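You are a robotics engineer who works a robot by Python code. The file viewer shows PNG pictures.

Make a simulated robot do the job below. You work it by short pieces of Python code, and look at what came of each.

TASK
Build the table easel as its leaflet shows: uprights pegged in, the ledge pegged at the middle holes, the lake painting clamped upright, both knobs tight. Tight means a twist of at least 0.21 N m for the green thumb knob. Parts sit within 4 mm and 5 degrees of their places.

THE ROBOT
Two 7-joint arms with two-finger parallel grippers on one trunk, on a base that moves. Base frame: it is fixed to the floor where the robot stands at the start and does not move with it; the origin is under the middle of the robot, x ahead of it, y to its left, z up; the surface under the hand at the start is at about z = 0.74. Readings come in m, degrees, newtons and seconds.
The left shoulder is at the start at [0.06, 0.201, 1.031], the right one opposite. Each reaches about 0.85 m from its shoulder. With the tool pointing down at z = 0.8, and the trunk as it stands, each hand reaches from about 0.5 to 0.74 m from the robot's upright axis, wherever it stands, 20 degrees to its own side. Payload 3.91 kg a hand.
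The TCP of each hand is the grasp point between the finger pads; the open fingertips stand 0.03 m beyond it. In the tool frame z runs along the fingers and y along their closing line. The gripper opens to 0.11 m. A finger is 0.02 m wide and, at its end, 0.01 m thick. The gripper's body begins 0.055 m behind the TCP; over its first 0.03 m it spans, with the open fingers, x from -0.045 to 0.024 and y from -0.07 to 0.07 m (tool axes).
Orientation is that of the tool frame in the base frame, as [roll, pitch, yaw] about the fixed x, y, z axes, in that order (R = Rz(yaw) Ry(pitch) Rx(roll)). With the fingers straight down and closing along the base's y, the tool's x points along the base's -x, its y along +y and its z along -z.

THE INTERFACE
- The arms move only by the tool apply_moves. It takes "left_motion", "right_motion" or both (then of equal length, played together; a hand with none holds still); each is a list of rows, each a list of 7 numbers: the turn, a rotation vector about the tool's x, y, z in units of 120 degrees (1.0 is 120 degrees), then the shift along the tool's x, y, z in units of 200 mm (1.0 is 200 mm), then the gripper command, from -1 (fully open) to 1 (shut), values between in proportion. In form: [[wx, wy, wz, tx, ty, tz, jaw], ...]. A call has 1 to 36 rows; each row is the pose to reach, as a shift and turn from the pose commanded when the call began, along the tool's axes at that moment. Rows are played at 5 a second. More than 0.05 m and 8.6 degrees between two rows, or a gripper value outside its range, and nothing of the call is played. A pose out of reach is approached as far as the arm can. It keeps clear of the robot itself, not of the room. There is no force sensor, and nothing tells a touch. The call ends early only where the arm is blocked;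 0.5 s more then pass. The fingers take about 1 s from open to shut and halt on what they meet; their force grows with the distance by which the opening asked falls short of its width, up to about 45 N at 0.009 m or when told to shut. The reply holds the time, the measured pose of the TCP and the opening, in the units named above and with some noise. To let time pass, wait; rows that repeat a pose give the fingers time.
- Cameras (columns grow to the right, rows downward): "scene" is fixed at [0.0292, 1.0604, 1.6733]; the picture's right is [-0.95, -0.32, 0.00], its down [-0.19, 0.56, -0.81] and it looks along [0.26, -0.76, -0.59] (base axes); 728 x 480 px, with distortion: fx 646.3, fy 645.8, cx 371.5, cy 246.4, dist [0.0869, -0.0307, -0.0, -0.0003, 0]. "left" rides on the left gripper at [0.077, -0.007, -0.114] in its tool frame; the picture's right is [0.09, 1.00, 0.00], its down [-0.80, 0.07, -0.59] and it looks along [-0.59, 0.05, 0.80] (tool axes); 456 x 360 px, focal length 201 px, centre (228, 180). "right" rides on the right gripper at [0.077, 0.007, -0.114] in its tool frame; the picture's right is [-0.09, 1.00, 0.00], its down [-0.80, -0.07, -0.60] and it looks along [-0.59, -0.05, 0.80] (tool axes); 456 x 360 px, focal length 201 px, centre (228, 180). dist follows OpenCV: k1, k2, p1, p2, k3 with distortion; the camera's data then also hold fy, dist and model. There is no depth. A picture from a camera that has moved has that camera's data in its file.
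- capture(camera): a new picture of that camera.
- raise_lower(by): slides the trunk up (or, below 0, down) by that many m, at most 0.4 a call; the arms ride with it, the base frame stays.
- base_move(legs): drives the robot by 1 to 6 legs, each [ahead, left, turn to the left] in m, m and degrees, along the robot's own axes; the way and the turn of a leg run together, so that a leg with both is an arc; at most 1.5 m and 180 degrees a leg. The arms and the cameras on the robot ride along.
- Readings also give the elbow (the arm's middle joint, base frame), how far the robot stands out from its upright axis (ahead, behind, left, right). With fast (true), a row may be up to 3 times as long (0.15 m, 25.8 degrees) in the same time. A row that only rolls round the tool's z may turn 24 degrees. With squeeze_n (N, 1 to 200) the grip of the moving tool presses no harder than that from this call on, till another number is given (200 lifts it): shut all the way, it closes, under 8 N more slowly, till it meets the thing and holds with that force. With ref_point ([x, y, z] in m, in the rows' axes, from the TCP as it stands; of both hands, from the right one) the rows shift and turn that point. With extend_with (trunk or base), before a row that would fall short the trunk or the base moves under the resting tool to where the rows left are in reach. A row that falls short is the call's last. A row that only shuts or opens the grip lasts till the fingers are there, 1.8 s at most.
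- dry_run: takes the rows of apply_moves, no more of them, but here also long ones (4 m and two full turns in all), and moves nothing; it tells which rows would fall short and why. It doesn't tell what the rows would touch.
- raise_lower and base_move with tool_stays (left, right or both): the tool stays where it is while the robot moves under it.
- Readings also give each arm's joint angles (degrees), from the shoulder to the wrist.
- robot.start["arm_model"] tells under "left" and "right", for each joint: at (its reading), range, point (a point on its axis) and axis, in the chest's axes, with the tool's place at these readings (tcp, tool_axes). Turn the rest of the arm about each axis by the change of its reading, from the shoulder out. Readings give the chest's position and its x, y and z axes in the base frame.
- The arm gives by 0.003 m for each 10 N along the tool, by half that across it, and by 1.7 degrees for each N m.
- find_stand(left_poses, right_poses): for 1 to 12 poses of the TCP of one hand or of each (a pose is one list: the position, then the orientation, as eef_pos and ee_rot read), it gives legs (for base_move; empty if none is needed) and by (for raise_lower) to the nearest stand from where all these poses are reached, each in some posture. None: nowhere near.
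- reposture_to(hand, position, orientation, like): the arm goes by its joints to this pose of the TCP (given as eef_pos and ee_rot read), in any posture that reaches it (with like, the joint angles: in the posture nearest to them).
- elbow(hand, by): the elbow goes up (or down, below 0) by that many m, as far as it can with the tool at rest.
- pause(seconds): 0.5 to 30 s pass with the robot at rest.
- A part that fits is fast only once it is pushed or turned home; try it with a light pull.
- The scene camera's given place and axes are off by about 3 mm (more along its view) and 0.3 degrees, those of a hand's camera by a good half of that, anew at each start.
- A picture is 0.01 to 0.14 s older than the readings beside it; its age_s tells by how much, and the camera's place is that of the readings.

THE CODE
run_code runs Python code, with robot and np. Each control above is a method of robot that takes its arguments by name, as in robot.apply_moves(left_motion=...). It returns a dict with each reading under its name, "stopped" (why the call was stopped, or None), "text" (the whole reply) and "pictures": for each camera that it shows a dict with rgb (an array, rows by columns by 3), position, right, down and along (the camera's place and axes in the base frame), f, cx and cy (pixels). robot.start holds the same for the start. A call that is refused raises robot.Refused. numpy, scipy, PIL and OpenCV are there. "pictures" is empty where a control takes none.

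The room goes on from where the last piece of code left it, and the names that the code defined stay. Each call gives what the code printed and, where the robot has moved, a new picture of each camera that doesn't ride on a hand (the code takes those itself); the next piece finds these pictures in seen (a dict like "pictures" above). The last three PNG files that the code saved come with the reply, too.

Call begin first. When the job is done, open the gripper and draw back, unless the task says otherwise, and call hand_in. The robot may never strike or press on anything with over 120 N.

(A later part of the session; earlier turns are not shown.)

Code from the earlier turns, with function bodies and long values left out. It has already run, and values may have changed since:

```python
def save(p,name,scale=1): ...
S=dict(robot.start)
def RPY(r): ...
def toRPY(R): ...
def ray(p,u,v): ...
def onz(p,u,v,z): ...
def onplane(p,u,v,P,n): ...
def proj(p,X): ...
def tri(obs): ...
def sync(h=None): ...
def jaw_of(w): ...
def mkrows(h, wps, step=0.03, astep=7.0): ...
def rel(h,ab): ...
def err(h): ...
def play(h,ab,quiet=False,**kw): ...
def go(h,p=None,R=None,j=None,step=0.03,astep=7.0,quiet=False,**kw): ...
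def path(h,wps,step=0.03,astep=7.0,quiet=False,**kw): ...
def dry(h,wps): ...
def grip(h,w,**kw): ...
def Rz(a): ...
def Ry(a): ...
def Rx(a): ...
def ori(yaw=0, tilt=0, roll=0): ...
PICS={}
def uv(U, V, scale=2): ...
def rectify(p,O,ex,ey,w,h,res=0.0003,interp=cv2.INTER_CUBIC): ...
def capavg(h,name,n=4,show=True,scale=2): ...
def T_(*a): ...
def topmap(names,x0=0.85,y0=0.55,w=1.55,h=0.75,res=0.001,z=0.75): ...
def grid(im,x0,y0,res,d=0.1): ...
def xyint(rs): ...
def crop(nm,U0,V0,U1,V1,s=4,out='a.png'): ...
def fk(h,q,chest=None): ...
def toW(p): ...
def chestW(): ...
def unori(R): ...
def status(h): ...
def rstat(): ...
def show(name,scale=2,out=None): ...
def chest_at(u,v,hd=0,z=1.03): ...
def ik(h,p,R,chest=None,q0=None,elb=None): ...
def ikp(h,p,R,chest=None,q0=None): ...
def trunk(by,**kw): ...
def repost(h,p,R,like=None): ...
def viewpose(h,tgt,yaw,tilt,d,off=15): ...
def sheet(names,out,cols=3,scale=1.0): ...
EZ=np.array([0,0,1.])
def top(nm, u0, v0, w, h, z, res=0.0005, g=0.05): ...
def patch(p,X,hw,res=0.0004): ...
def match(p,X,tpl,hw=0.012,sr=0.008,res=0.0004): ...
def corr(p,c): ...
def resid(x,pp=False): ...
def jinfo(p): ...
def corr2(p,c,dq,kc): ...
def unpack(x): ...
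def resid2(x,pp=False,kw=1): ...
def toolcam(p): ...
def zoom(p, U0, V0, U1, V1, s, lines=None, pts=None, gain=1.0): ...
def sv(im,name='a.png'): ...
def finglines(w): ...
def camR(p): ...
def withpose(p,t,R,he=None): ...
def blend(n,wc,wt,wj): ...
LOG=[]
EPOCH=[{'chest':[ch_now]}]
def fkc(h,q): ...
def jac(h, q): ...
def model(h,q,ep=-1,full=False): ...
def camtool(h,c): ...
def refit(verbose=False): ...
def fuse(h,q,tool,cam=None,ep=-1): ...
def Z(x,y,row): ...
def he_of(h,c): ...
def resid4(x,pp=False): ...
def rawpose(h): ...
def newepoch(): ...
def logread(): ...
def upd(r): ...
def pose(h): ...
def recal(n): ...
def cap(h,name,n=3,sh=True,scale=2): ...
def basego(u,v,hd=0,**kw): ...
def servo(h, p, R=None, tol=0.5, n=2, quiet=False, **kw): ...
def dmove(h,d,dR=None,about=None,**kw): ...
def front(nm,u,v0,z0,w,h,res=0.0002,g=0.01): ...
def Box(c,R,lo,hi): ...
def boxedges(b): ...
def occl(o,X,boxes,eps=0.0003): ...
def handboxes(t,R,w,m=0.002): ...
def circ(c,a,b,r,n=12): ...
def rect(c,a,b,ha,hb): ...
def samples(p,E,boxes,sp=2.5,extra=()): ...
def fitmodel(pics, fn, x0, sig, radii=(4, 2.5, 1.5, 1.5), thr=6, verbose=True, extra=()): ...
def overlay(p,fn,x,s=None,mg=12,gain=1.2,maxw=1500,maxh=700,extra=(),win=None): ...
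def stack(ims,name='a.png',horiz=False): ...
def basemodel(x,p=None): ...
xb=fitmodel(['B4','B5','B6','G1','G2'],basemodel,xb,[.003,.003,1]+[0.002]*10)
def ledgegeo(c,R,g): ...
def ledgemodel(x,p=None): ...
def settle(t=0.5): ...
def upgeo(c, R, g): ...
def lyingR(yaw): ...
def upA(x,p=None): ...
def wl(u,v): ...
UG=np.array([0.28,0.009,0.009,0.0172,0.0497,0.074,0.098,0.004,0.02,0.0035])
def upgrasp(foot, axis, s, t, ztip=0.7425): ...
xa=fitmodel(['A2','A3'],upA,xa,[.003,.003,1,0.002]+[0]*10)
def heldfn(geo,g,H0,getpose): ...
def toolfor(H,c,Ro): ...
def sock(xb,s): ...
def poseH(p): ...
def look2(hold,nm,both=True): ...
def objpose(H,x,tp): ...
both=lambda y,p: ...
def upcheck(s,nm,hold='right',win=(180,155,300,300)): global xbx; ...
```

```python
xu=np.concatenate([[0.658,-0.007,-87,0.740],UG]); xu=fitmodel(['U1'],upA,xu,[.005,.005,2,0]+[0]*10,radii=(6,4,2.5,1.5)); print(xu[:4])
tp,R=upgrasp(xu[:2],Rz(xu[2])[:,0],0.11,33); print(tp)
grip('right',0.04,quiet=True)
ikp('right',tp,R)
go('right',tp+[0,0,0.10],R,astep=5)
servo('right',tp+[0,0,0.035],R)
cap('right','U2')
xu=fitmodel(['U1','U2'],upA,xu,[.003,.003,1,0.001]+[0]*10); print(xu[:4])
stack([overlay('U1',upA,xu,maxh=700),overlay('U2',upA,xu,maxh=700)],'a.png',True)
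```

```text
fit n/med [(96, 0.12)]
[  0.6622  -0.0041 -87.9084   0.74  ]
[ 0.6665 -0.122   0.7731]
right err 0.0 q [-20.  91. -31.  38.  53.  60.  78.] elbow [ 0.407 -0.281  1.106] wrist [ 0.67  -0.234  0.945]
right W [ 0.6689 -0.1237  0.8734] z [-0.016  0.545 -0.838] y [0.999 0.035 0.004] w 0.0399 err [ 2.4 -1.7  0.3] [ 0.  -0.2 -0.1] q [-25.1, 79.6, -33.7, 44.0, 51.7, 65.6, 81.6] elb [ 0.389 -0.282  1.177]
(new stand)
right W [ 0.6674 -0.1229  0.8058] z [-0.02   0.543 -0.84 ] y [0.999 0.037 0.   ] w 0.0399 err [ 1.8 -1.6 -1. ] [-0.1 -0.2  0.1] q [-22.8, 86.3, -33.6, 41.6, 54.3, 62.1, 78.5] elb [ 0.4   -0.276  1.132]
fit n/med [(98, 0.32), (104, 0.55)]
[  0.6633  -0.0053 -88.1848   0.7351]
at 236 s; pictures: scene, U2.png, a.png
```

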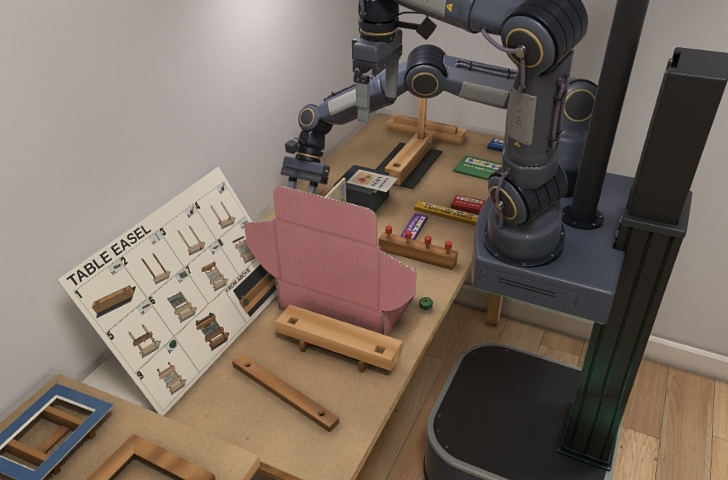

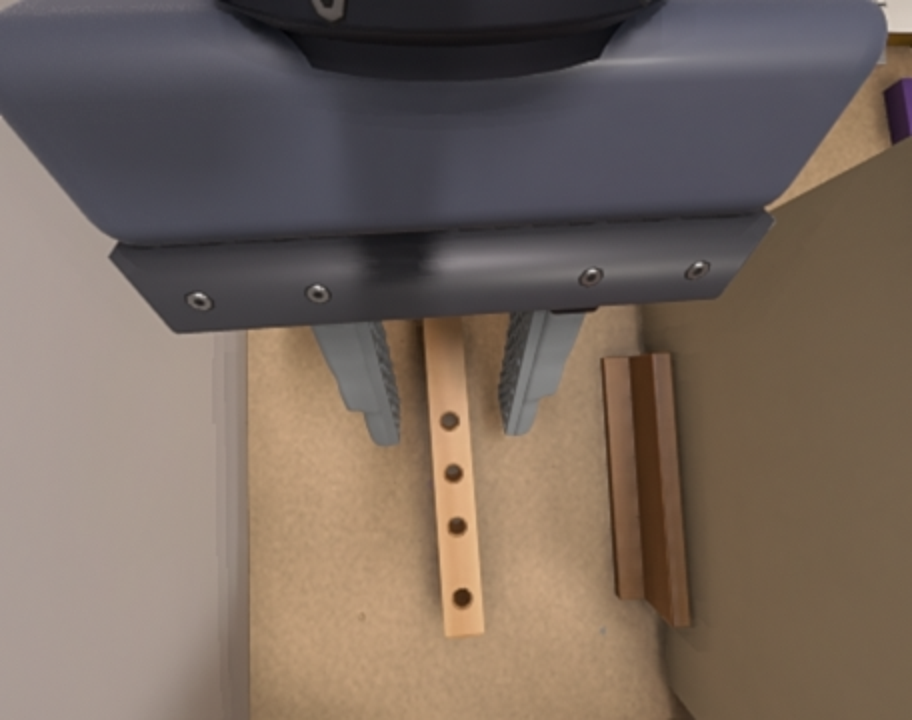

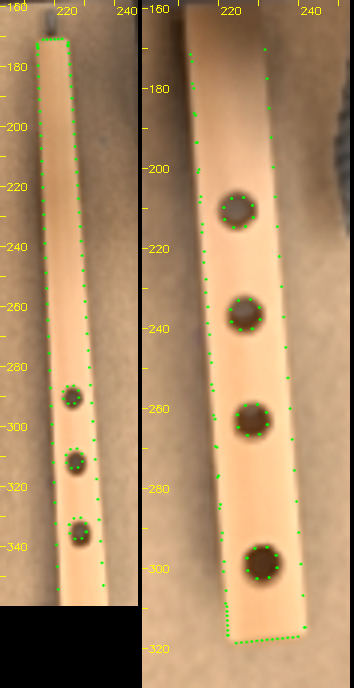

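```python
for E in EPOCH: print(E['key'],E['nom'][0],E['c']*1000)
print(S['last']['text']); refit(True)
for d in LOG[-8:]:
    m=model(d['h'],d['q'],d['ep']); print(d['h'],d['ep'],d['tool'][0],((d['tool'][0]-m[0])*1000).round(1), None if d['cam'] is None else ((camtool(d['h'],d['cam'])[0]-m[0])*1000).round(1))
for n in('U1','U2'): print(fitmodel([n],upA,np.concatenate([xu[:3],[0.74],UG]),[.003,.003,1,0.003]+[0]*10)[:4])
```

```text
([-0.0202, -0.196, -6.1], [-0.513, 0.077]) [ 0.0007 -0.199   1.0696] [ 0.4549  1.1257 -0.7906 -0.2809 -0.1111 -0.2975]
([-0.0038, -0.3026, -6.2], [-0.514, 0.076]) [ 0.0305 -0.3034  1.0689] [ 0.0447  0.019   0.5843 -0.0631 -0.1217 -0.0535]
([0.0083, -0.1914, -6.2], [-0.514, 0.076]) [ 0.0304 -0.191   1.0696] [ 0.4559 -0.8616 -0.1691  0.6195  0.6109 -0.2607]
([0.0082, -0.1915, -6.2], [-0.51, 0.08]) [ 0.0319 -0.1911  1.0653] [-0.3605 -1.2469  0.2169  0.1182  0.0626  0.5303]
clock: 235.9
left_eef_pos: [0.3825, -0.0096, 1.2023]
left_ee_rot: [180.0, 0.1, 173.5]
left_grip_width: 0.1101
left_joint angles: [-30.2, -1.4, -11.5, 93.1, -19.4, 94.5, 18.0]
left_elbow: [0.0984, 0.1188, 1.3817]
right_eef_pos: [0.6491, -0.1959, 0.8057]
right_ee_rot: [180.0, -32.9, 85.8]
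right_grip_width: 0.0399
right_joint angles: [-22.8, 86.3, -33.6, 41.6, 54.3, 62.1, 78.5]
right_elbow: [0.3676, -0.3184, 1.1324]
right joints allow a turn about the tool's z of: [90.0, -270.0]
trunk travel left (down, up): [-0.51, 0.08]
robot x, y, heading: [0.0082, -0.1915, -6.2]
stands out: [0.697, 0.287, 0.394, 0.292]
chest position: [0.0107, -0.1934, 1.0653]
chest axes: [[0.9939, -0.1105, -0.0021], [0.1105, 0.9939, -0.0008], [0.0022, 0.0005, 1.0]]
n 183 res mm [0.7323 0.7872 0.8677] deg [0.0679 0.0757 0.0783]
right 2 [ 0.4211 -0.3665  1.0514] [-1.3  1.6  0.2] None
right 2 [ 0.5992 -0.2505  1.0033] [-0.1  0.   1.1] None
right 2 [ 0.6666 -0.1715  0.9315] [ 0.5 -0.5  0.4] [ 0.2  0.  -0.1]
right 2 [ 0.666  -0.1722  0.9297] [-0.1 -0.3 -0.1] None
right 2 [ 0.6688 -0.1239  0.8738] [-0.2  0.1  0.9] None
right 2 [ 0.6659 -0.1223  0.807 ] [ 1.4 -1.8 -2.9] None
left 3 [0.3812 0.0324 1.2023] [0.8 0.7 0.9] None
right 3 [ 0.6667 -0.1235  0.8057] [-1.  -0.5  0.2] [-0.  -1.  -0.9]
fit n/med [(94, 0.1)]
[  0.6622  -0.0044 -87.9046   0.7423]
fit n/med [(82, 0.24)]
[  0.6632  -0.0059 -87.9093   0.7359]
at 236 s; pictures: none, as the robot has not moved
```

```python
LOG[:]=[d for d in LOG if not(d['ep']==2 and d['h']=='right' and abs(d['tool'][0][2]-0.807)<0.002)]; refit(); recal('U1'); recal('U2')
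print(fitmodel(['A3'],upA,xa,[.003,.003,1,0.003]+[0]*10)[:4])
xu=fitmodel(['U2'],upA,np.concatenate([xu[:3],[0.74],UG]),[.003,.003,1,0]+[0]*10); print(xu[:4])
tp,R=upgrasp(xu[:2],Rz(xu[2])[:,0],0.11,33)
d=tp-pose('right')[0]; print(d)
dmove('right',d,step=0.006)
cap('right','U3',sh=False); print(fitmodel(['U3'],upA,xu,[.003,.003,1,0.003]+[0]*10)[:4])
grip('right',0.0,squeeze_n=200)
p=cap('right','U4')
xa4=fitmodel(['U4'],upA,xu,[.003,.003,1,0]+[0]*10); print(xa4[:4])
Rl=Rz(xa4[2])@np.array([[0,0,1.],[0,-1,0],[1,0,0]]); t,Rt=p['tool']
HELD=(Rt.T@(np.array([xa4[0],xa4[1],xa4[3]+0.009])-t),Rt.T@Rl); print(HELD)
dmove('right',[0,0,0.02],step=0.005,quiet=True); dmove('right',[0,0,0.17])
p=cap('right','U5')
```

```text
fit n/med [(89, 0.29)]
[ 0.694  -0.6608 89.9378  0.7376]
fit n/med [(75, 0.16)]
[  0.6633  -0.0069 -87.9      0.74  ]
[ 0.0002 -0.0015 -0.0323]
right W [ 0.6664 -0.123   0.7756] z [-0.021  0.543 -0.84 ] y [ 0.999  0.038 -0.   ] w 0.0399 err [ 0.6 -0.1  1. ] [-0.1 -0.2  0.2] q [-21.2, 89.7, -32.7, 39.5, 54.4, 60.4, 77.6] elb [ 0.405 -0.281  1.109]
fit n/med [(83, 0.26)]
[  0.6628  -0.0046 -87.9064   0.7377]
right W [ 0.6663 -0.1234  0.7751] z [-0.022  0.543 -0.84 ] y [ 0.999  0.039 -0.001] w 0.0171 err [ 0.5 -0.6  0.5] [-0.1 -0.1  0.2] q [-21.1, 89.8, -32.7, 39.2, 54.3, 60.6, 77.7] elb [ 0.404 -0.28   1.108]
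fit n/med [(71, 0.21)]
[  0.6622  -0.0057 -87.7905   0.74  ]
(array([0.0849, 0.0002, 0.086 ]), array([[ 0.5431, -0.0003, -0.8397],
       [-0.0008, -1.    , -0.0001],
       [-0.8397,  0.0008, -0.5431]]))
right W [ 0.6668 -0.1233  0.9632] z [-0.02   0.543 -0.84 ] y [ 0.999  0.037 -0.   ] w 0.0171 err [ 0.9 -0.4 -1.4] [-0.1 -0.2  0.1] q [-28.7, 72.1, -36.6, 42.8, 49.9, 73.6, 87.7] elb [ 0.372 -0.286  1.218]
at 241 s; pictures: scene, U4.png, U5.png
```

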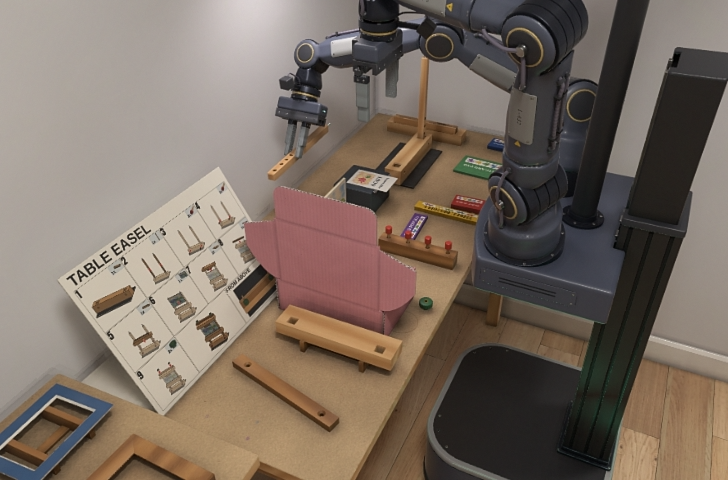

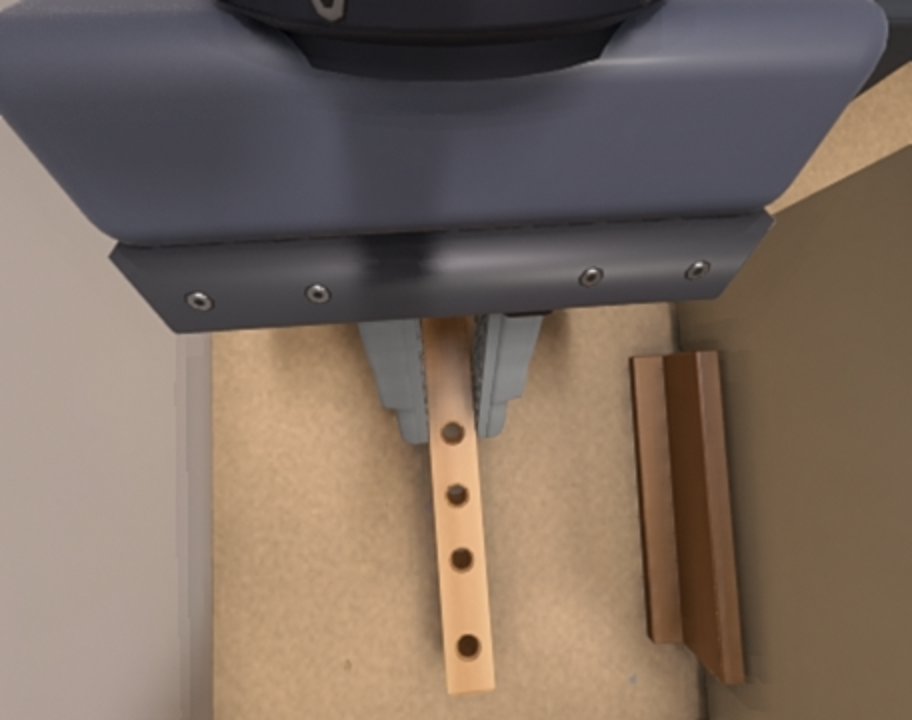

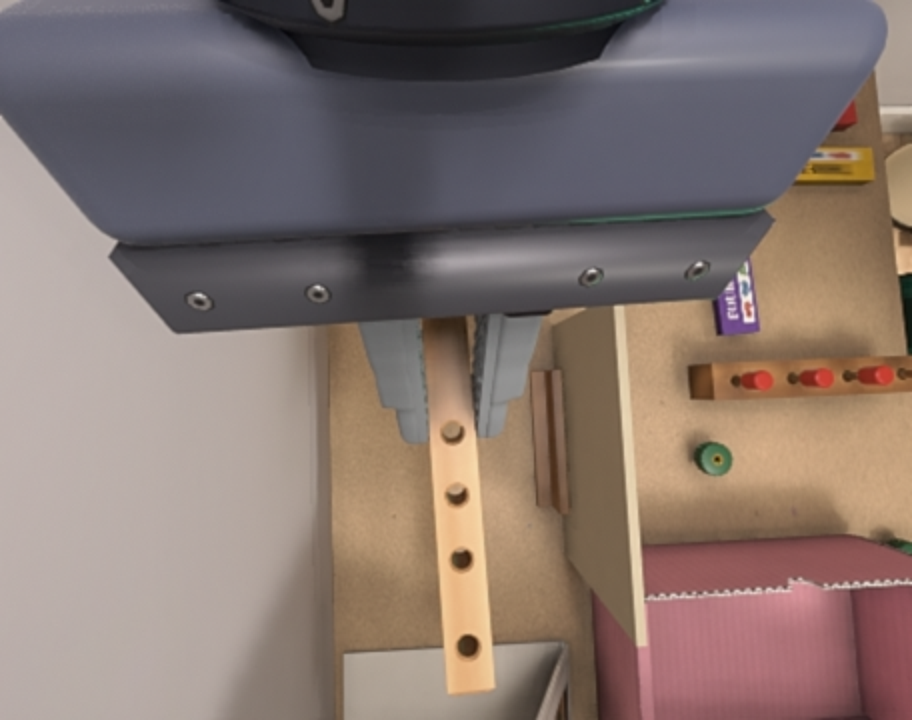

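```python
tpf,Rf=toolfor(HELD,sock(xb,1)+[0,0,0.03],Rz(180+xb[2])); print(tpf,unori(Rf))
wps=[([0.58,-0.2,1.02],ori(-88,-33)),([0.54,-0.28,1.03],ori(-45,5)),([0.52,-0.36,1.02],ori(-15,35)),(tpf+[0,0,0.04],Rf)]
q=None
for p,R,j in mkrows('right',wps,0.08,20):
    q,e,pts=ik('right',p,R,q0=q); foot=p+R@HELD[0]; st=foot+R@HELD[1][:,2]*0.305
    print(p.round(2),'foot',foot.round(2),'stud',st.round(2),'q',q.round(0),pts[3].round(2),round(e,1))
r=dry('right',wps)
if 'every row' in r['text']:
    path('right',wps,step=0.025,astep=6); rstat()
```

```text
[ 0.5016 -0.4237  0.9402] [ 0.5 57.1 -0. ]
[ 0.62 -0.16  0.99] foot [ 0.62 -0.04  0.97] stud [ 0.63 -0.35  0.97] q [-33.  61. -38.  61.  49.  71.  81.] [ 0.34 -0.3   1.28] 0.0
[ 0.58 -0.2   1.02] foot [ 0.58 -0.08  0.99] stud [ 0.59 -0.39  0.99] q [-36.  50. -40.  75.  46.  70.  76.] [ 0.3  -0.32  1.32] 0.0
[ 0.57 -0.23  1.02] foot [ 0.54 -0.12  0.97] stud [ 0.62 -0.41  1.04] q [-40.  50. -44.  74.  35.  72.  68.] [ 0.29 -0.31  1.33] 0.0
[ 0.55 -0.25  1.03] foot [ 0.51 -0.17  0.95] stud [ 0.64 -0.41  1.08] q [-45.  48. -47.  77.  23.  70.  59.] [ 0.27 -0.3   1.34] 0.0
[ 0.54 -0.28  1.03] foot [ 0.49 -0.23  0.94] stud [ 0.66 -0.4   1.12] q [-52.  46. -50.  83.  11.  65.  51.] [ 0.24 -0.29  1.35] 0.0
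[ 0.53 -0.31  1.03] foot [ 0.49 -0.27  0.92] stud [ 0.65 -0.39  1.15] q [-57.  42. -53.  94.   4.  50.  45.] [ 0.21 -0.3   1.37] 0.0
[ 0.53 -0.33  1.02] foot [ 0.49 -0.31  0.91] stud [ 0.63 -0.39  1.17] q [-62.  38. -57. 105.  -4.  35.  40.] [ 0.19 -0.31  1.38] 0.0
[ 0.52 -0.36  1.02] foot [ 0.5  -0.35  0.9 ] stud [ 0.61 -0.38  1.18] q [-66.  35. -63. 116. -11.  17.  35.] [ 0.17 -0.32  1.39] 0.0
[ 0.51 -0.39  1.  ] foot [ 0.51 -0.39  0.88] stud [ 0.57 -0.4   1.18] q [-62.  34. -66. 128. -16.  -9.  29.] [ 0.18 -0.33  1.39] 0.0
[ 0.5  -0.42  0.98] foot [ 0.53 -0.42  0.86] stud [ 0.53 -0.42  1.17] q [-48.  36. -63. 136. -24. -39.  24.] [ 0.22 -0.35  1.37] 0.0
every row is in reach
right W [ 0.5009 -0.4237  0.9819] z [ 0.841  0.008 -0.542] y [-0.007  1.     0.004] w 0.0171 err [-0.7  0.   1.7] [ 0.2 -0.1 -0.1] q [-49.6, 35.9, -64.9, 136.5, -23.6, -38.7, 24.6] elb [ 0.218 -0.345  1.374]
robot W [ 0.0292 -0.1894] 0.1 chest z 1.064 [-0.51, 0.08] [0.503, 0.287, 0.393, 0.298]
at 248 s; pictures: scene
```

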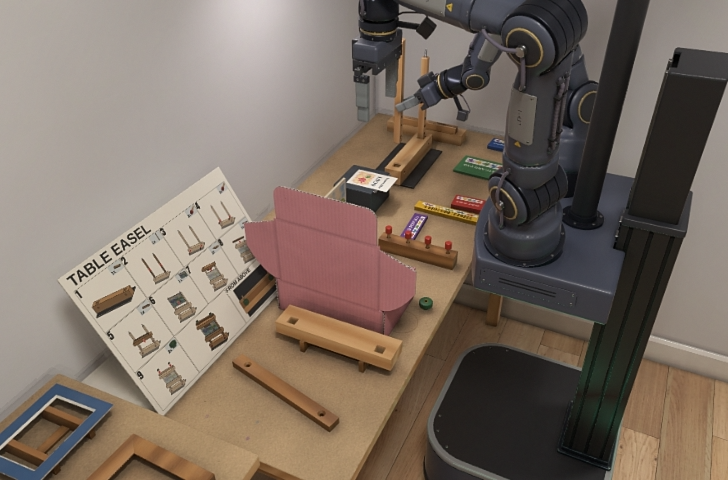

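```python
servo('right',tpf-[0,0,0.012],Rf)
path('left',[([0.48,-0.12,1.1],ori(-60,15)),([0.54,-0.24,1.0],ori(-90,40)),([0.54,-0.305,0.925],ori(-90,40))])
upcheck(1,'J1',win=(180,165,300,310))
```

```text
right W [ 0.5017 -0.4248  0.9289] z [ 0.839  0.005 -0.545] y [-0.004  1.     0.002] w 0.0171 err [ 0.9 -1.1  1.3] [ 0.1 -0.3 -0.2] q [-38.9, 47.7, -56.9, 136.4, -19.2, -51.3, 25.0] elb [ 0.282 -0.324  1.33 ]
left W [ 0.5422 -0.3063  0.9243] z [ 0.001 -0.644 -0.765] y [1.    0.001 0.001] w 0.1101 err [ 2.2 -1.3 -0.7] [-0.1 -0.1  0.1] q [-12.0, 57.0, 14.9, 83.2, 11.4, 34.2, -79.6] elb [0.369 0.02  1.258]
base [ 0.5295 -0.5188  0.5982  0.7916] slip [-0.0002 -0.0002  0.0008 -0.1406  0.1407 -0.2316]
foot-socket [-0.7 -0.3 18.1] [0.02 0.29 0.13]
at 253 s; pictures: scene, a.png
```

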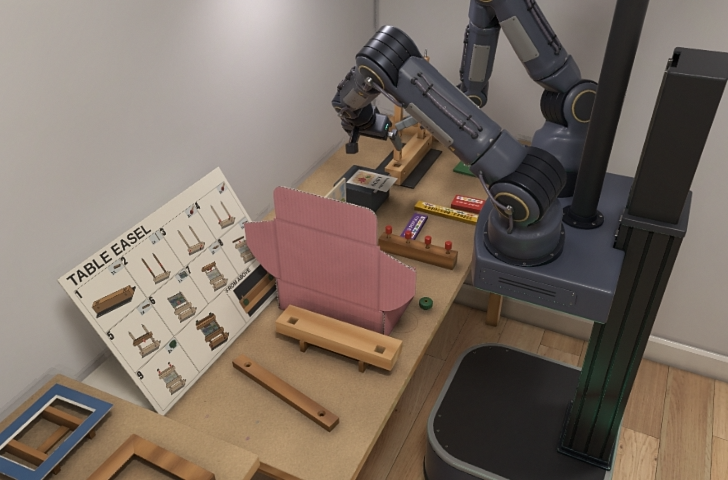

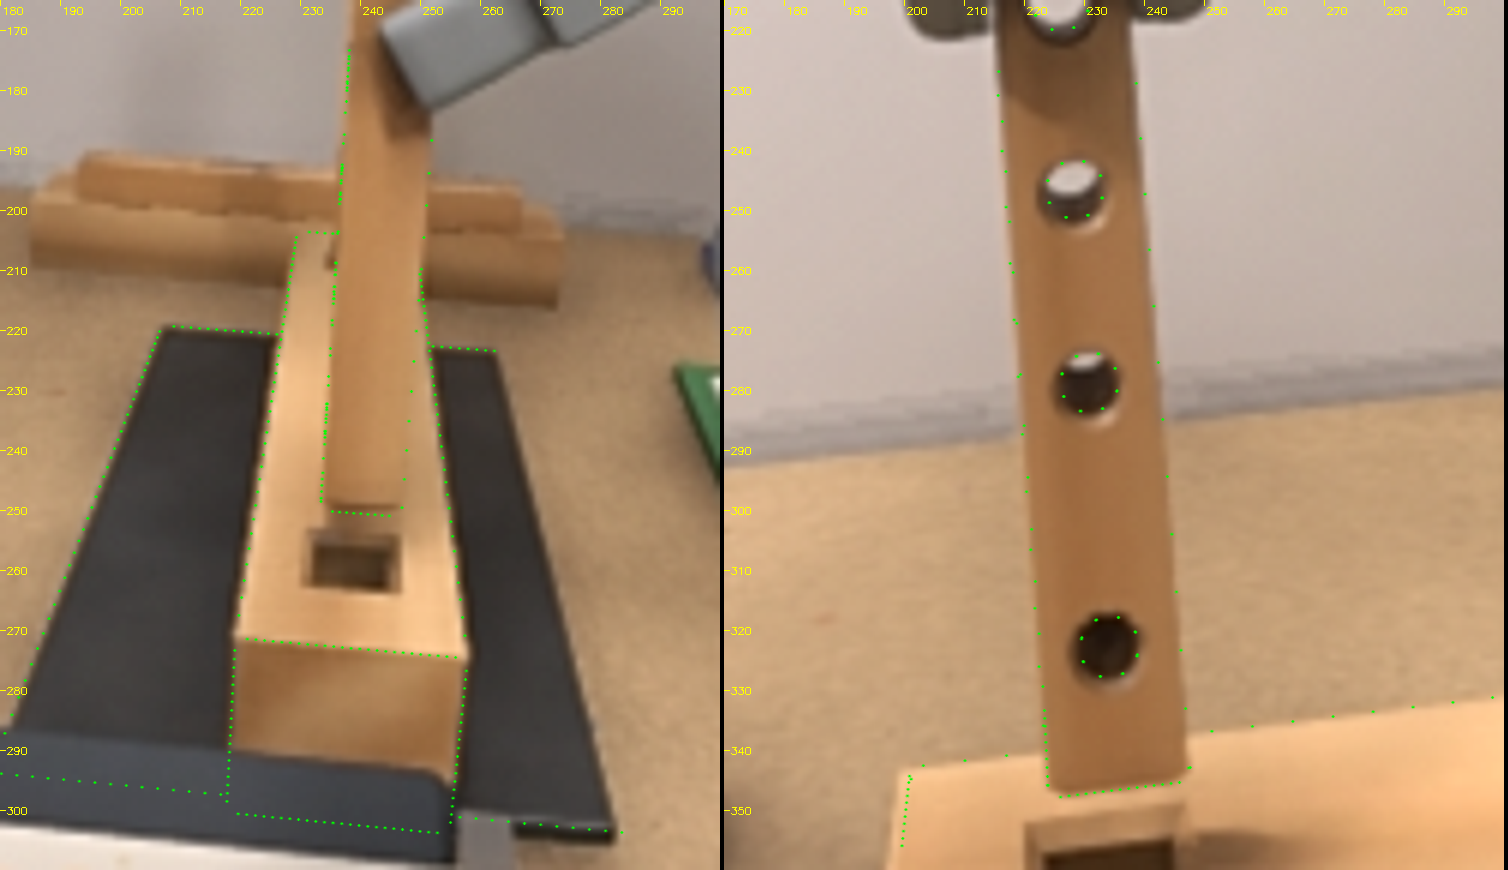

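```python
W2=(180,165,300,310)
dmove('right',[0.0007,0.0003,-0.015],step=0.004); upcheck(1,'J2',win=W2)
e0=err('right')[0][2]
dmove('right',[0,0,-0.012],step=0.002); upcheck(1,'J3',win=W2)
if err('right')[0][2]-e0<2.5:
    dmove('right',[0,0,-0.022],step=0.003); upcheck(1,'J4',win=W2)
```

```text
right W [ 0.5023 -0.4242  0.9122] z [ 0.838  0.007 -0.545] y [-0.006  1.     0.003] w 0.0171 err [ 0.8 -0.7 -0.4] [ 0.1 -0.2 -0. ] q [-36.2, 51.4, -54.6, 135.9, -17.6, -54.7, 24.9] elb [ 0.302 -0.321  1.316]
base [ 0.5291 -0.5148  0.4931  0.7942] slip [-0.0002  0.      0.001  -0.3438 -0.0281 -0.2252]
foot-socket [ 0.6 -3.6 -0.4] [0.14 0.14 0.33]
right W [ 0.5018 -0.4247  0.9014] z [ 0.839  0.01  -0.544] y [-0.007  1.     0.007] w 0.0171 err [ 0.3 -1.3  0.8] [ 0.4 -0.3  0. ] q [-34.1, 53.6, -53.2, 135.6, -17.0, -57.3, 24.9] elb [ 0.316 -0.321  1.307]
base [ 0.5291 -0.5145  0.5063  0.7946] slip [-0.     -0.0002  0.0008  0.0429  0.2135 -0.0949]
foot-socket [  0.   -4.4 -11.6] [ 0.33  0.26 -0.02]
right W [ 0.5021 -0.4242  0.8777] z [ 0.838  0.01  -0.546] y [-0.009  1.     0.005] w 0.0171 err [ 0.6 -0.8 -0.9] [ 0.2 -0.2  0.1] q [-31.6, 59.2, -50.9, 134.4, -14.4, -61.3, 25.3] elb [ 0.339 -0.307  1.282]
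base [ 0.529  -0.5145  0.4653  0.7945] slip [ 0.0002 -0.0002  0.0009 -0.0406  0.1346 -0.1422]
foot-socket [ -0.   -4.  -35.8] [0.17 0.34 0.17]
at 259 s; pictures: scene, a.png
```

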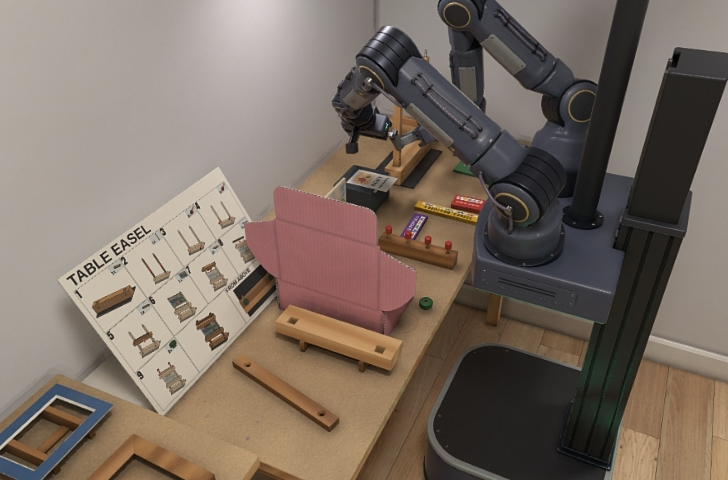

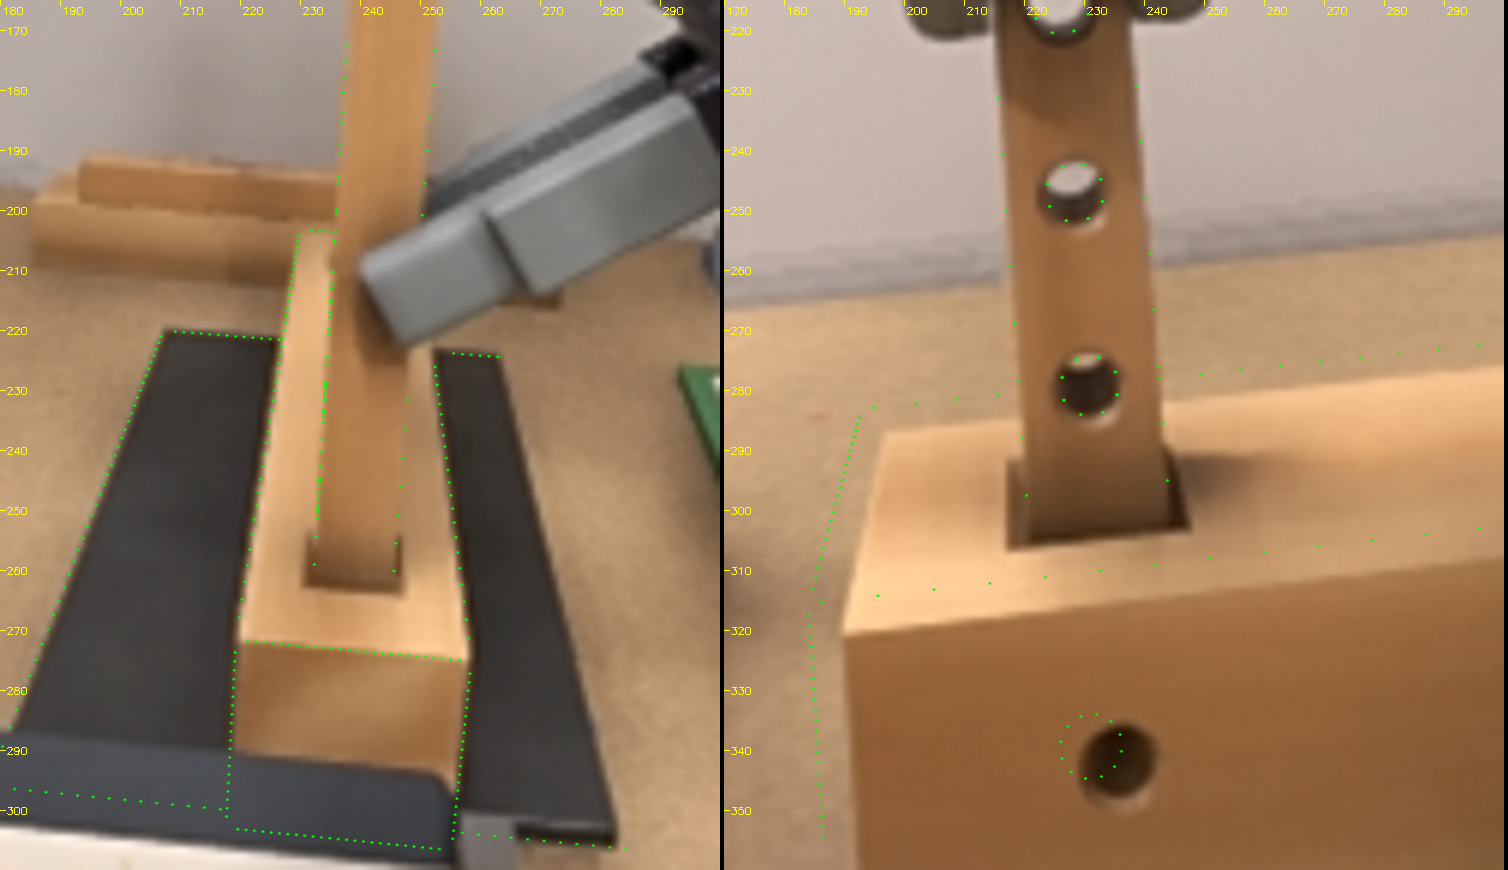

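```python
GIFT=[Box([0,0,0],np.eye(3),[0.505,-0.342,0.74],[0.622,-0.218,0.818]),Box([0,0,0],np.eye(3),[0.475,-0.322,0.81],[0.6,-0.24,0.818])]
dmove('right',[0,0,-0.003],step=0.002); a1=cap('right','t1',sh=False)
dmove('right',[0,0,-0.0025],step=0.002); a2=cap('right','t2',sh=False)
print(np.abs(a1['rgb'].astype(int)-a2['rgb'])[:80,150:300].mean(),np.abs(PICS['J4o']['rgb'].astype(int)-a1['rgb'])[:80,150:300].mean())
dmove('right',[0,0,0.002],quiet=True)
grip('right',0.05)
dmove('right',[-0.045,0,0.01])
go('left',[0.54,-0.22,1.0],ori(-90,35))
dmove('right',[-0.01,-0.095,0.0]); cap('right','K1')
```

```text
right W [ 0.5024 -0.4242  0.8757] z [ 0.837  0.006 -0.548] y [-0.006  1.     0.002] w 0.0171 err [ 0.9 -0.8  0.2] [ 0.1 -0.  -0.1] q [-31.6, 59.6, -50.7, 134.2, -13.9, -61.2, 25.2] elb [ 0.337 -0.31   1.28 ]
right W [ 0.5018 -0.4243  0.8749] z [ 0.838  0.011 -0.546] y [-0.009  1.     0.006] w 0.0171 err [ 0.2 -0.8  1.8] [ 0.3 -0.2  0.1] q [-31.0, 59.7, -50.6, 134.2, -14.4, -61.8, 25.3] elb [ 0.339 -0.309  1.276]
4.426638888888889 6.275111111111111
right W [ 0.5016 -0.4245  0.8758] z [ 0.838  0.01  -0.546] y [-0.009  1.     0.005] w 0.0502 err [ 0.1 -1.1  0.8] [ 0.3 -0.2  0.1] q [-31.1, 59.4, -50.7, 134.3, -14.5, -61.6, 25.2] elb [ 0.339 -0.313  1.279]
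right W [ 0.455  -0.4263  0.8865] z [ 0.838  0.01  -0.546] y [-0.009  1.     0.004] w 0.0502 err [-1.6 -2.9  1.4] [ 0.2 -0.2  0.1] q [-31.6, 58.1, -52.3, 143.2, -15.2, -69.2, 23.3] elb [ 0.334 -0.315  1.284]
left W [ 0.5402 -0.2208  0.9984] z [ 0.002 -0.572 -0.82 ] y [1.    0.002 0.001] w 0.1101 err [ 0.2 -0.8 -1.6] [ 0.1 -0.1  0.1] q [-9.5, 42.4, 12.1, 86.6, 8.1, 47.0, -77.1] elb [0.314 0.061 1.31 ]
right W [ 0.4467 -0.52    0.8857] z [ 0.838  0.009 -0.545] y [-0.009  1.     0.004] w 0.0502 err [ 0.2 -1.6  0.6] [ 0.2 -0.2  0.1] q [-14.1, 54.6, -61.7, 137.9, -37.1, -75.4, 24.3] elb [ 0.354 -0.397  1.272]
at 266 s; pictures: scene, K1.png
```

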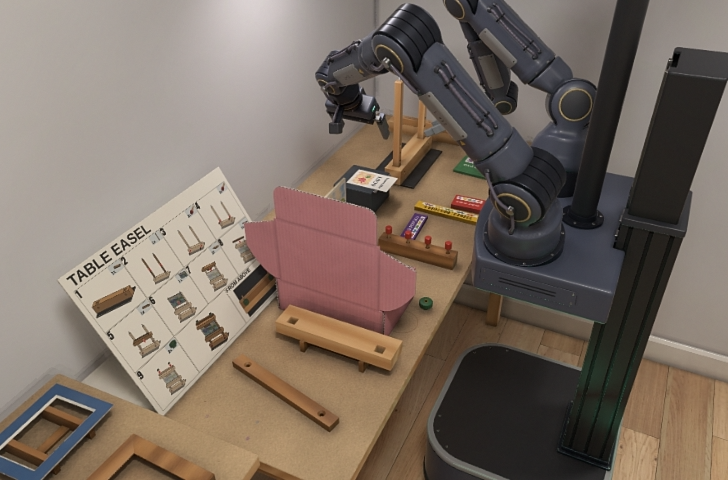

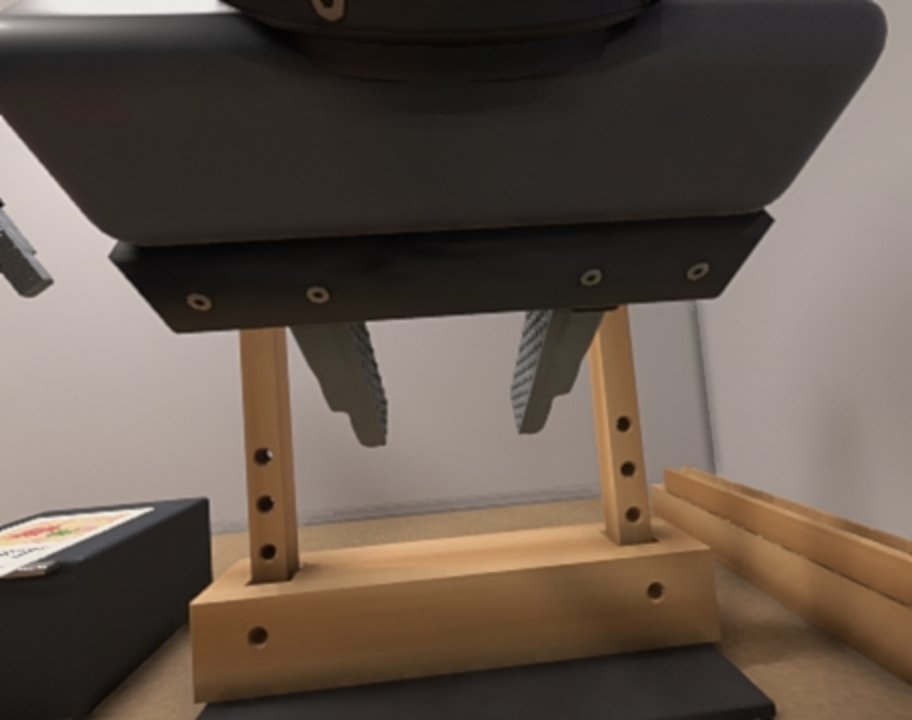

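```python
sv(np.vstack([front('K1',0.5198,-0.38,0.88,0.28,0.1),front('K1',0.5045,-0.38,0.80,0.28,0.06)]),'a.png')
path('right',[([0.43,-0.52,0.98],ori(0,35))])
path('left',[([0.42,-0.16,1.0],ori(-45,10)),([0.36,-0.12,0.90],ori(0,0))]); cap('left','P1')
path('left',[([0.36,-0.16,0.92],ori(60,10)),([0.36,-0.17,0.86],ori(90,25))]); cap('left','P2')
```

```text
right W [ 0.4287 -0.5196  0.9802] z [ 0.574 -0.004 -0.819] y [ 0.003  1.    -0.002] w 0.0502 err [-1.3  0.4  0.2] [-0.1 -0.  -0.2] q [-56.0, 28.0, -93.3, 131.8, -98.2, -28.5, 77.6] elb [ 0.178 -0.372  1.391]
left W [ 0.3616 -0.1215  0.8974] z [ 0.001 -0.003 -1.   ] y [-0.006  1.    -0.003] w 0.1101 err [ 1.6 -1.5 -2.6] [-0.2 -0.   0.3] q [-51.9, 37.9, -30.4, 124.7, 0.4, 30.2, 25.6] elb [ 0.215 -0.054  1.372]
left W [ 0.3603 -0.1698  0.8602] z [-0.003  0.42  -0.908] y [-1.    -0.006  0.   ] w 0.1101 err [0.3 0.2 0.2] [-0.2  0.   0.3] q [-82.3, 74.5, -52.8, 109.0, 26.0, 50.6, 110.5] elb [ 0.134 -0.263  1.261]
at 274 s; pictures: scene, a.png, P1.png, P2.png
```

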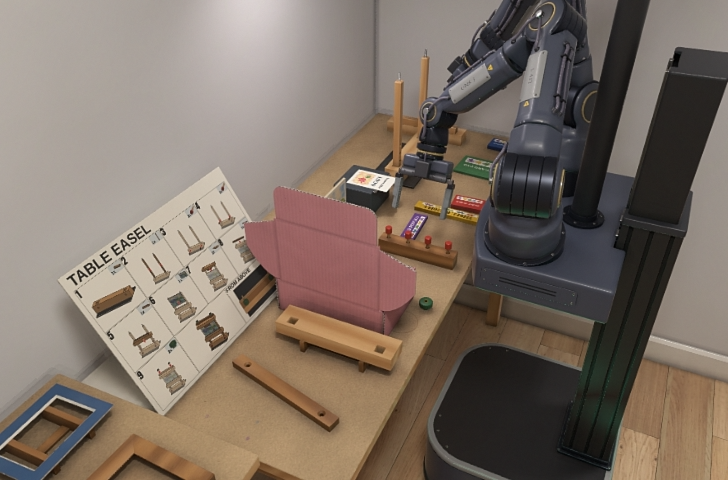

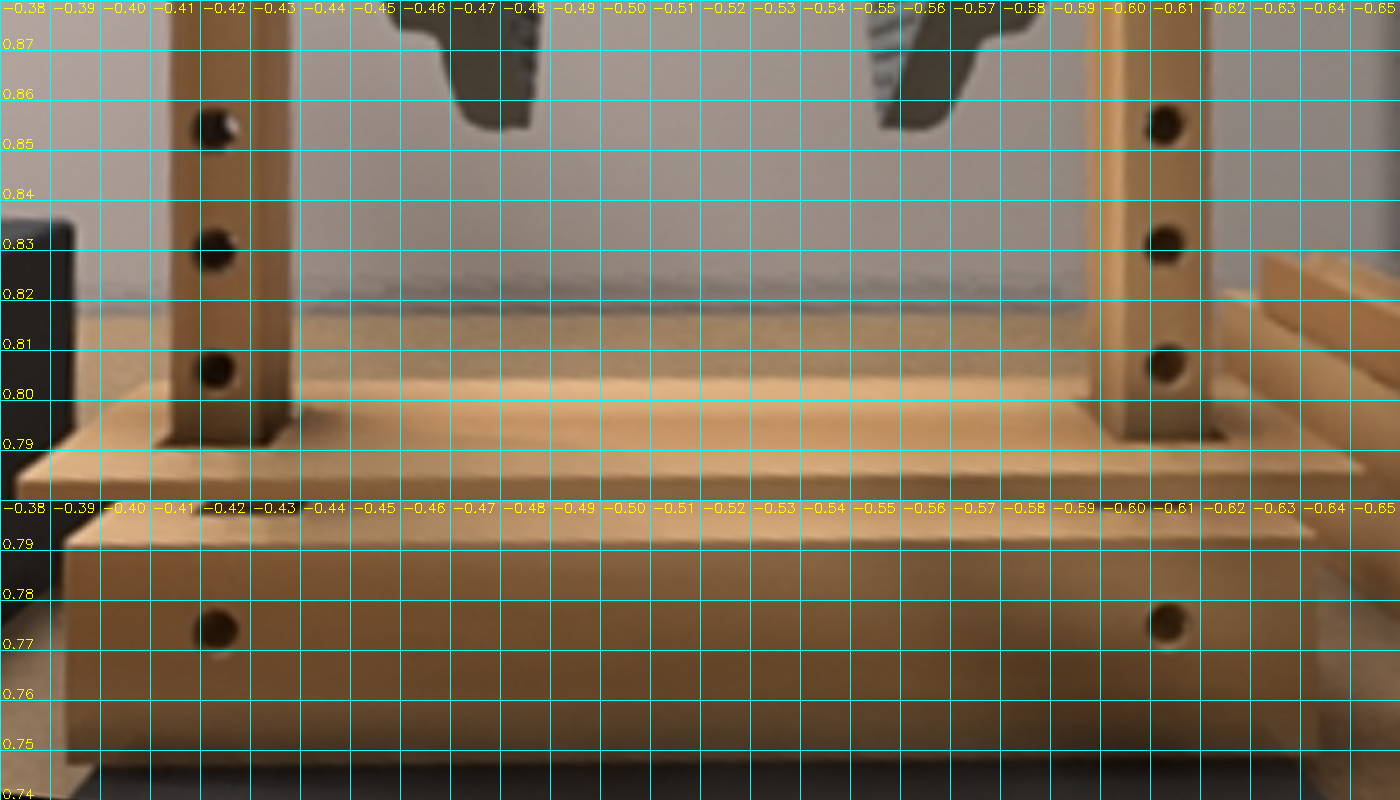

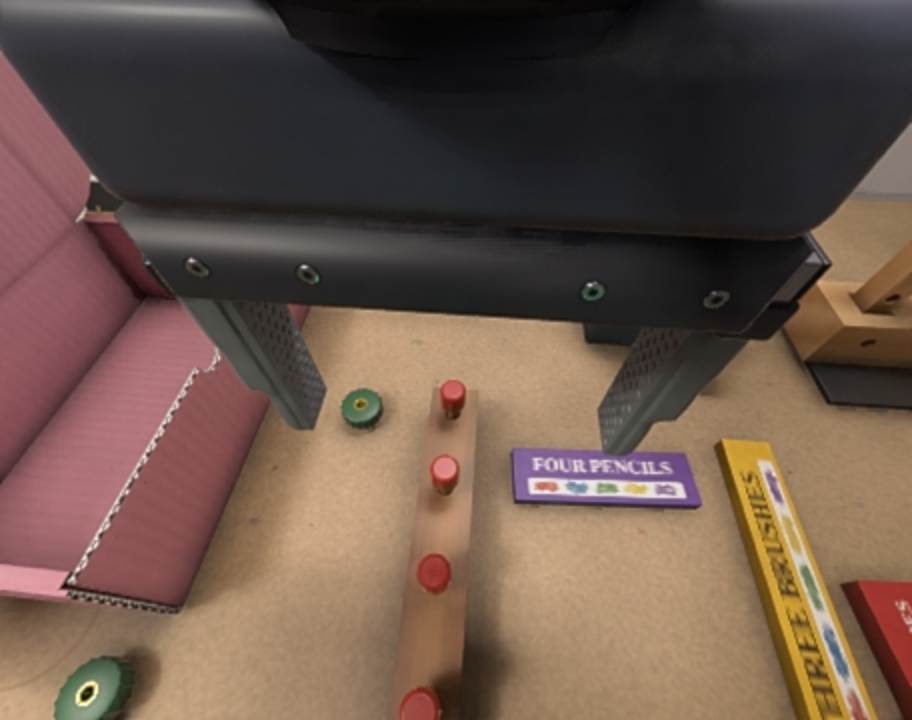

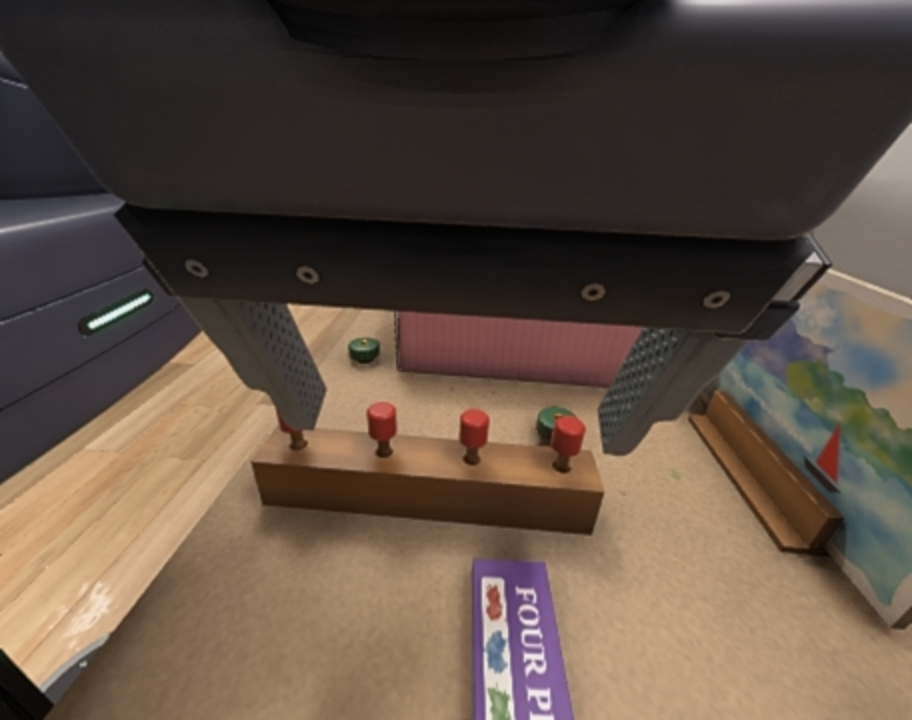

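```python
def cyl(c,ax,r,z0,z1,p,rims=(1,1),n=8):
    c=np.array(c,float); ax=ax/np.linalg.norm(ax); o=p['position']-c; oz=o@ax; op=o-ax*oz; d=np.linalg.norm(op); a=op/d; b=np.cross(ax,a)
    th=np.arccos(min(r/d,0.99)); pt=lambda t,z:c+ax*z+r*(np.cos(t)*a+np.sin(t)*b)
    E=[(pt(th,z0),pt(th,z1)),(pt(-th,z0),pt(-th,z1))]
    for on,z,vis in((rims[0],z0,oz<z0),(rims[1],z1,oz>z1)):
        if not on: continue
        ts=np.linspace(-th,th,n+1); E+=[(pt(ts[i],z),pt(ts[i+1],z)) for i in range(n)]
        ts=np.linspace(th,2*np.pi-th,n+1)
        E+=[(pt(ts[i],z),pt(ts[i+1],z)) if vis else (p['position'],p['position']) for i in range(n)]
    return E
def rack(x,p):
    E=[]
    for i in range(4):
        c=[x[2*i],x[2*i+1],0]; E+=cyl(c,EZ,x[8],x[9],x[10],p)+cyl(c,EZ,x[11],x[12]+0.001,x[9]-0.005,p,(0,0))
    return E,[]
print(T_('P1',453,391,'P2',569,425),T_('P1',444,466,'P2',475,416),T_('P1',433,572,'P2',382,409))
xr=[0.4145,-0.1135,0.364,-0.1135,0.314,-0.1135,0.264,-0.1135,0.007,0.785,0.802,0.003,0.773]
xr=fitmodel(['P1','P2','CL8','CR6','CL7'],rack,xr,[.003]*8+[.001,.003,.003,.0005,0]); print(xr)
stack([overlay('P2',rack,xr,s=8),overlay('CR6',rack,xr,s=5)])
```

```text
(array([ 0.4156, -0.1138,  0.8031]), [0.0002, 0.0002]) (array([ 0.3666, -0.1139,  0.8044]), [0.0003, 0.0003]) (array([ 0.3161, -0.1144,  0.804 ]), [0.0003, 0.0003])
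fit n/med [(92, 0.45), (109, 0.26), (63, 0.2), (100, 0.37), (88, 0.38)]
[ 0.4163 -0.1145  0.3664 -0.115   0.3164 -0.1152  0.2659 -0.1145  0.0076  0.7887  0.8037  0.0035  0.773 ]
at 274 s; pictures: a.png
```

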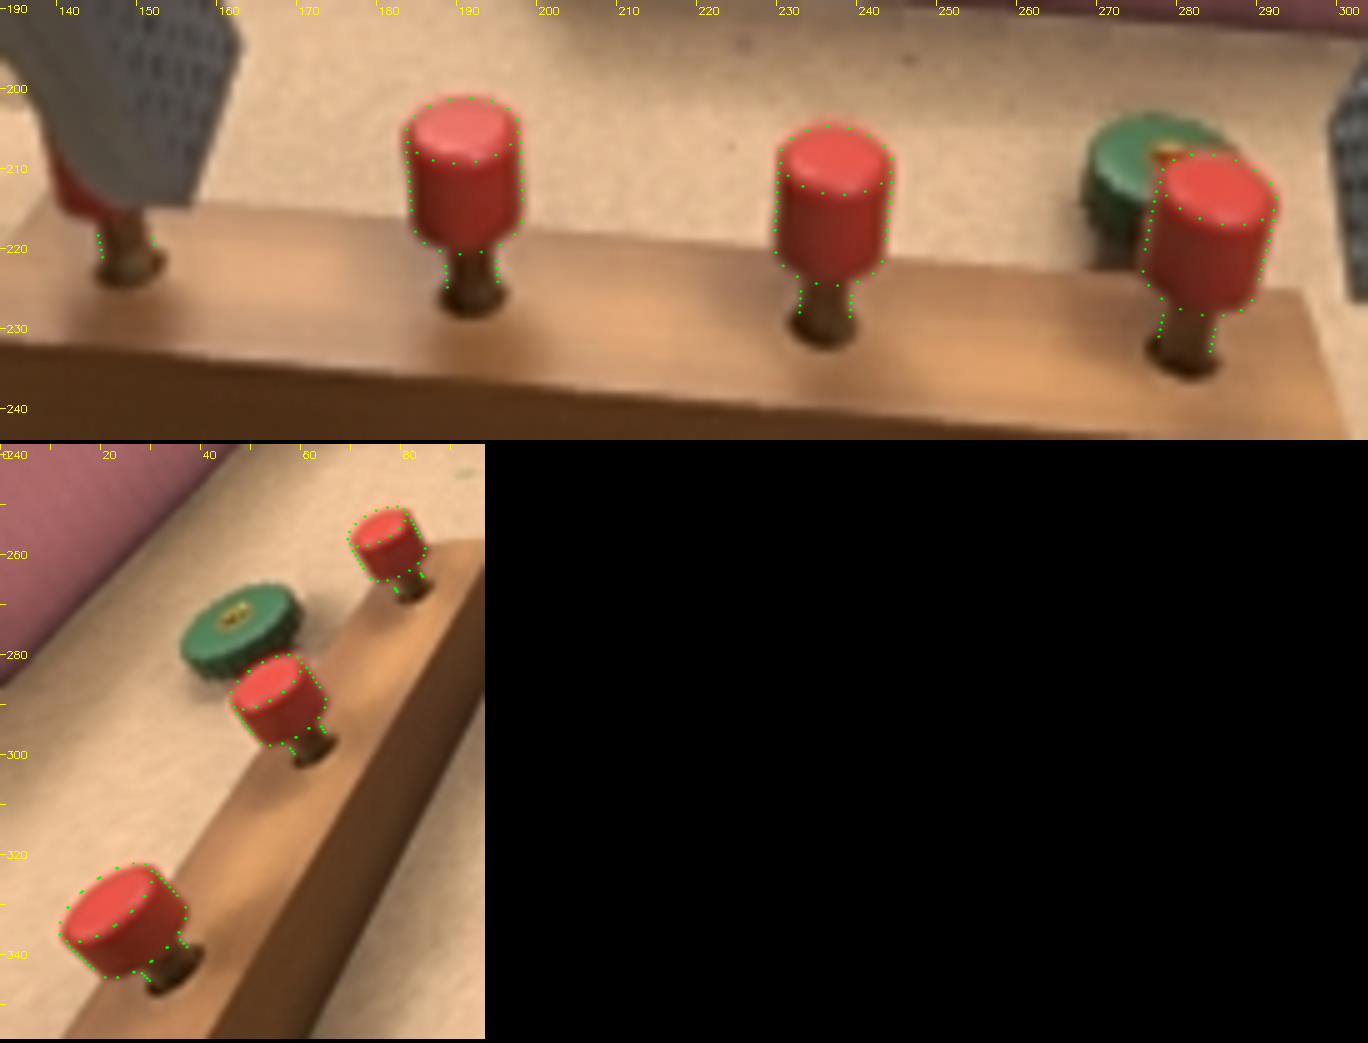

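```python
path('left',[([0.36,-0.15,0.95],ori(60,5)),([0.40,-0.02,1.12],ori(0,0)),([0.38,0.03,1.2],ori(0,0))])
path('right',[([0.36,-0.46,1.0],ori(0,10))])
repost('right',[0.38,-0.42,1.0],ori(0,0),like=[10,15,20,115,-28,55,15])
basego(-0.01,-0.26,0)
PT=42
def pegpick(u,v,ztop=0.804,yaw=-90):
    R=ori(yaw,PT-90); C=np.array([u,v,ztop-0.0145]); return C-R@[-0.01,0,0.03],R
for u in(0.416,0.266):
    tp,R=pegpick(u,-0.115); ikp('right',tp,R); dry('right',[(tp+[0,0,0.08],R),(tp,R)])
for v in(-0.423,-0.613): ikp('right',[0.46,v,0.79],ori(0,PT))
```

```text
left W [0.3809 0.0277 1.1971] z [-0.    -0.005 -1.   ] y [-0.003  1.    -0.005] w 0.1101 err [ 0.9 -2.3 -2.9] [-0.3  0.   0.2] q [-73.4, -1.9, -53.3, 93.8, -20.1, 94.1, 20.1] elb [0.083 0.135 1.378]
right W [ 0.3585 -0.4606  1.0004] z [ 0.177  0.001 -0.984] y [0.002 1.    0.002] w 0.0502 err [-1.5 -0.6  0.4] [ 0.1 -0.2 -0.1] q [-71.4, 52.6, -110.7, 129.7, -131.2, -57.7, 116.7] elb [ 0.173 -0.226  1.346]
right W [ 0.3801 -0.42    0.9996] z [ 0.004 -0.001 -1.   ] y [ 0.001  1.    -0.001] w 0.0502 err [0. 0. 0.] [0. 0. 0.] q [8.0, 8.1, 13.7, 120.8, -26.8, 56.1, 21.7] elb [ 0.137 -0.516  1.377]
(new stand)
robot W [-0.0079 -0.2662] 0.0 chest z 1.0653 [-0.51, 0.08] [0.404, 0.287, 0.399, 0.391]
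right err 0.0 q [-1. 71. 25. 99. 27.  9. 72.] elbow [ 0.369 -0.502  1.172] wrist [ 0.416 -0.283  0.954]
every row is in reach
right err 0.0 q [  3.  76.  35. 124.  16. -21.  80.] elbow [ 0.378 -0.512  1.134] wrist [ 0.266 -0.283  0.954]
every row is in reach
right err 0.0 q [  34.   68.   36.  125. -153.   62.  115.] elbow [ 0.31  -0.673  1.128] wrist [ 0.323 -0.423  0.942]
right err 0.0 q [ 25.  47. -10. 119. -24. -33. -11.] elbow [ 0.272 -0.645  1.248] wrist [ 0.323 -0.613  0.942]
at 285 s; pictures: scene
```

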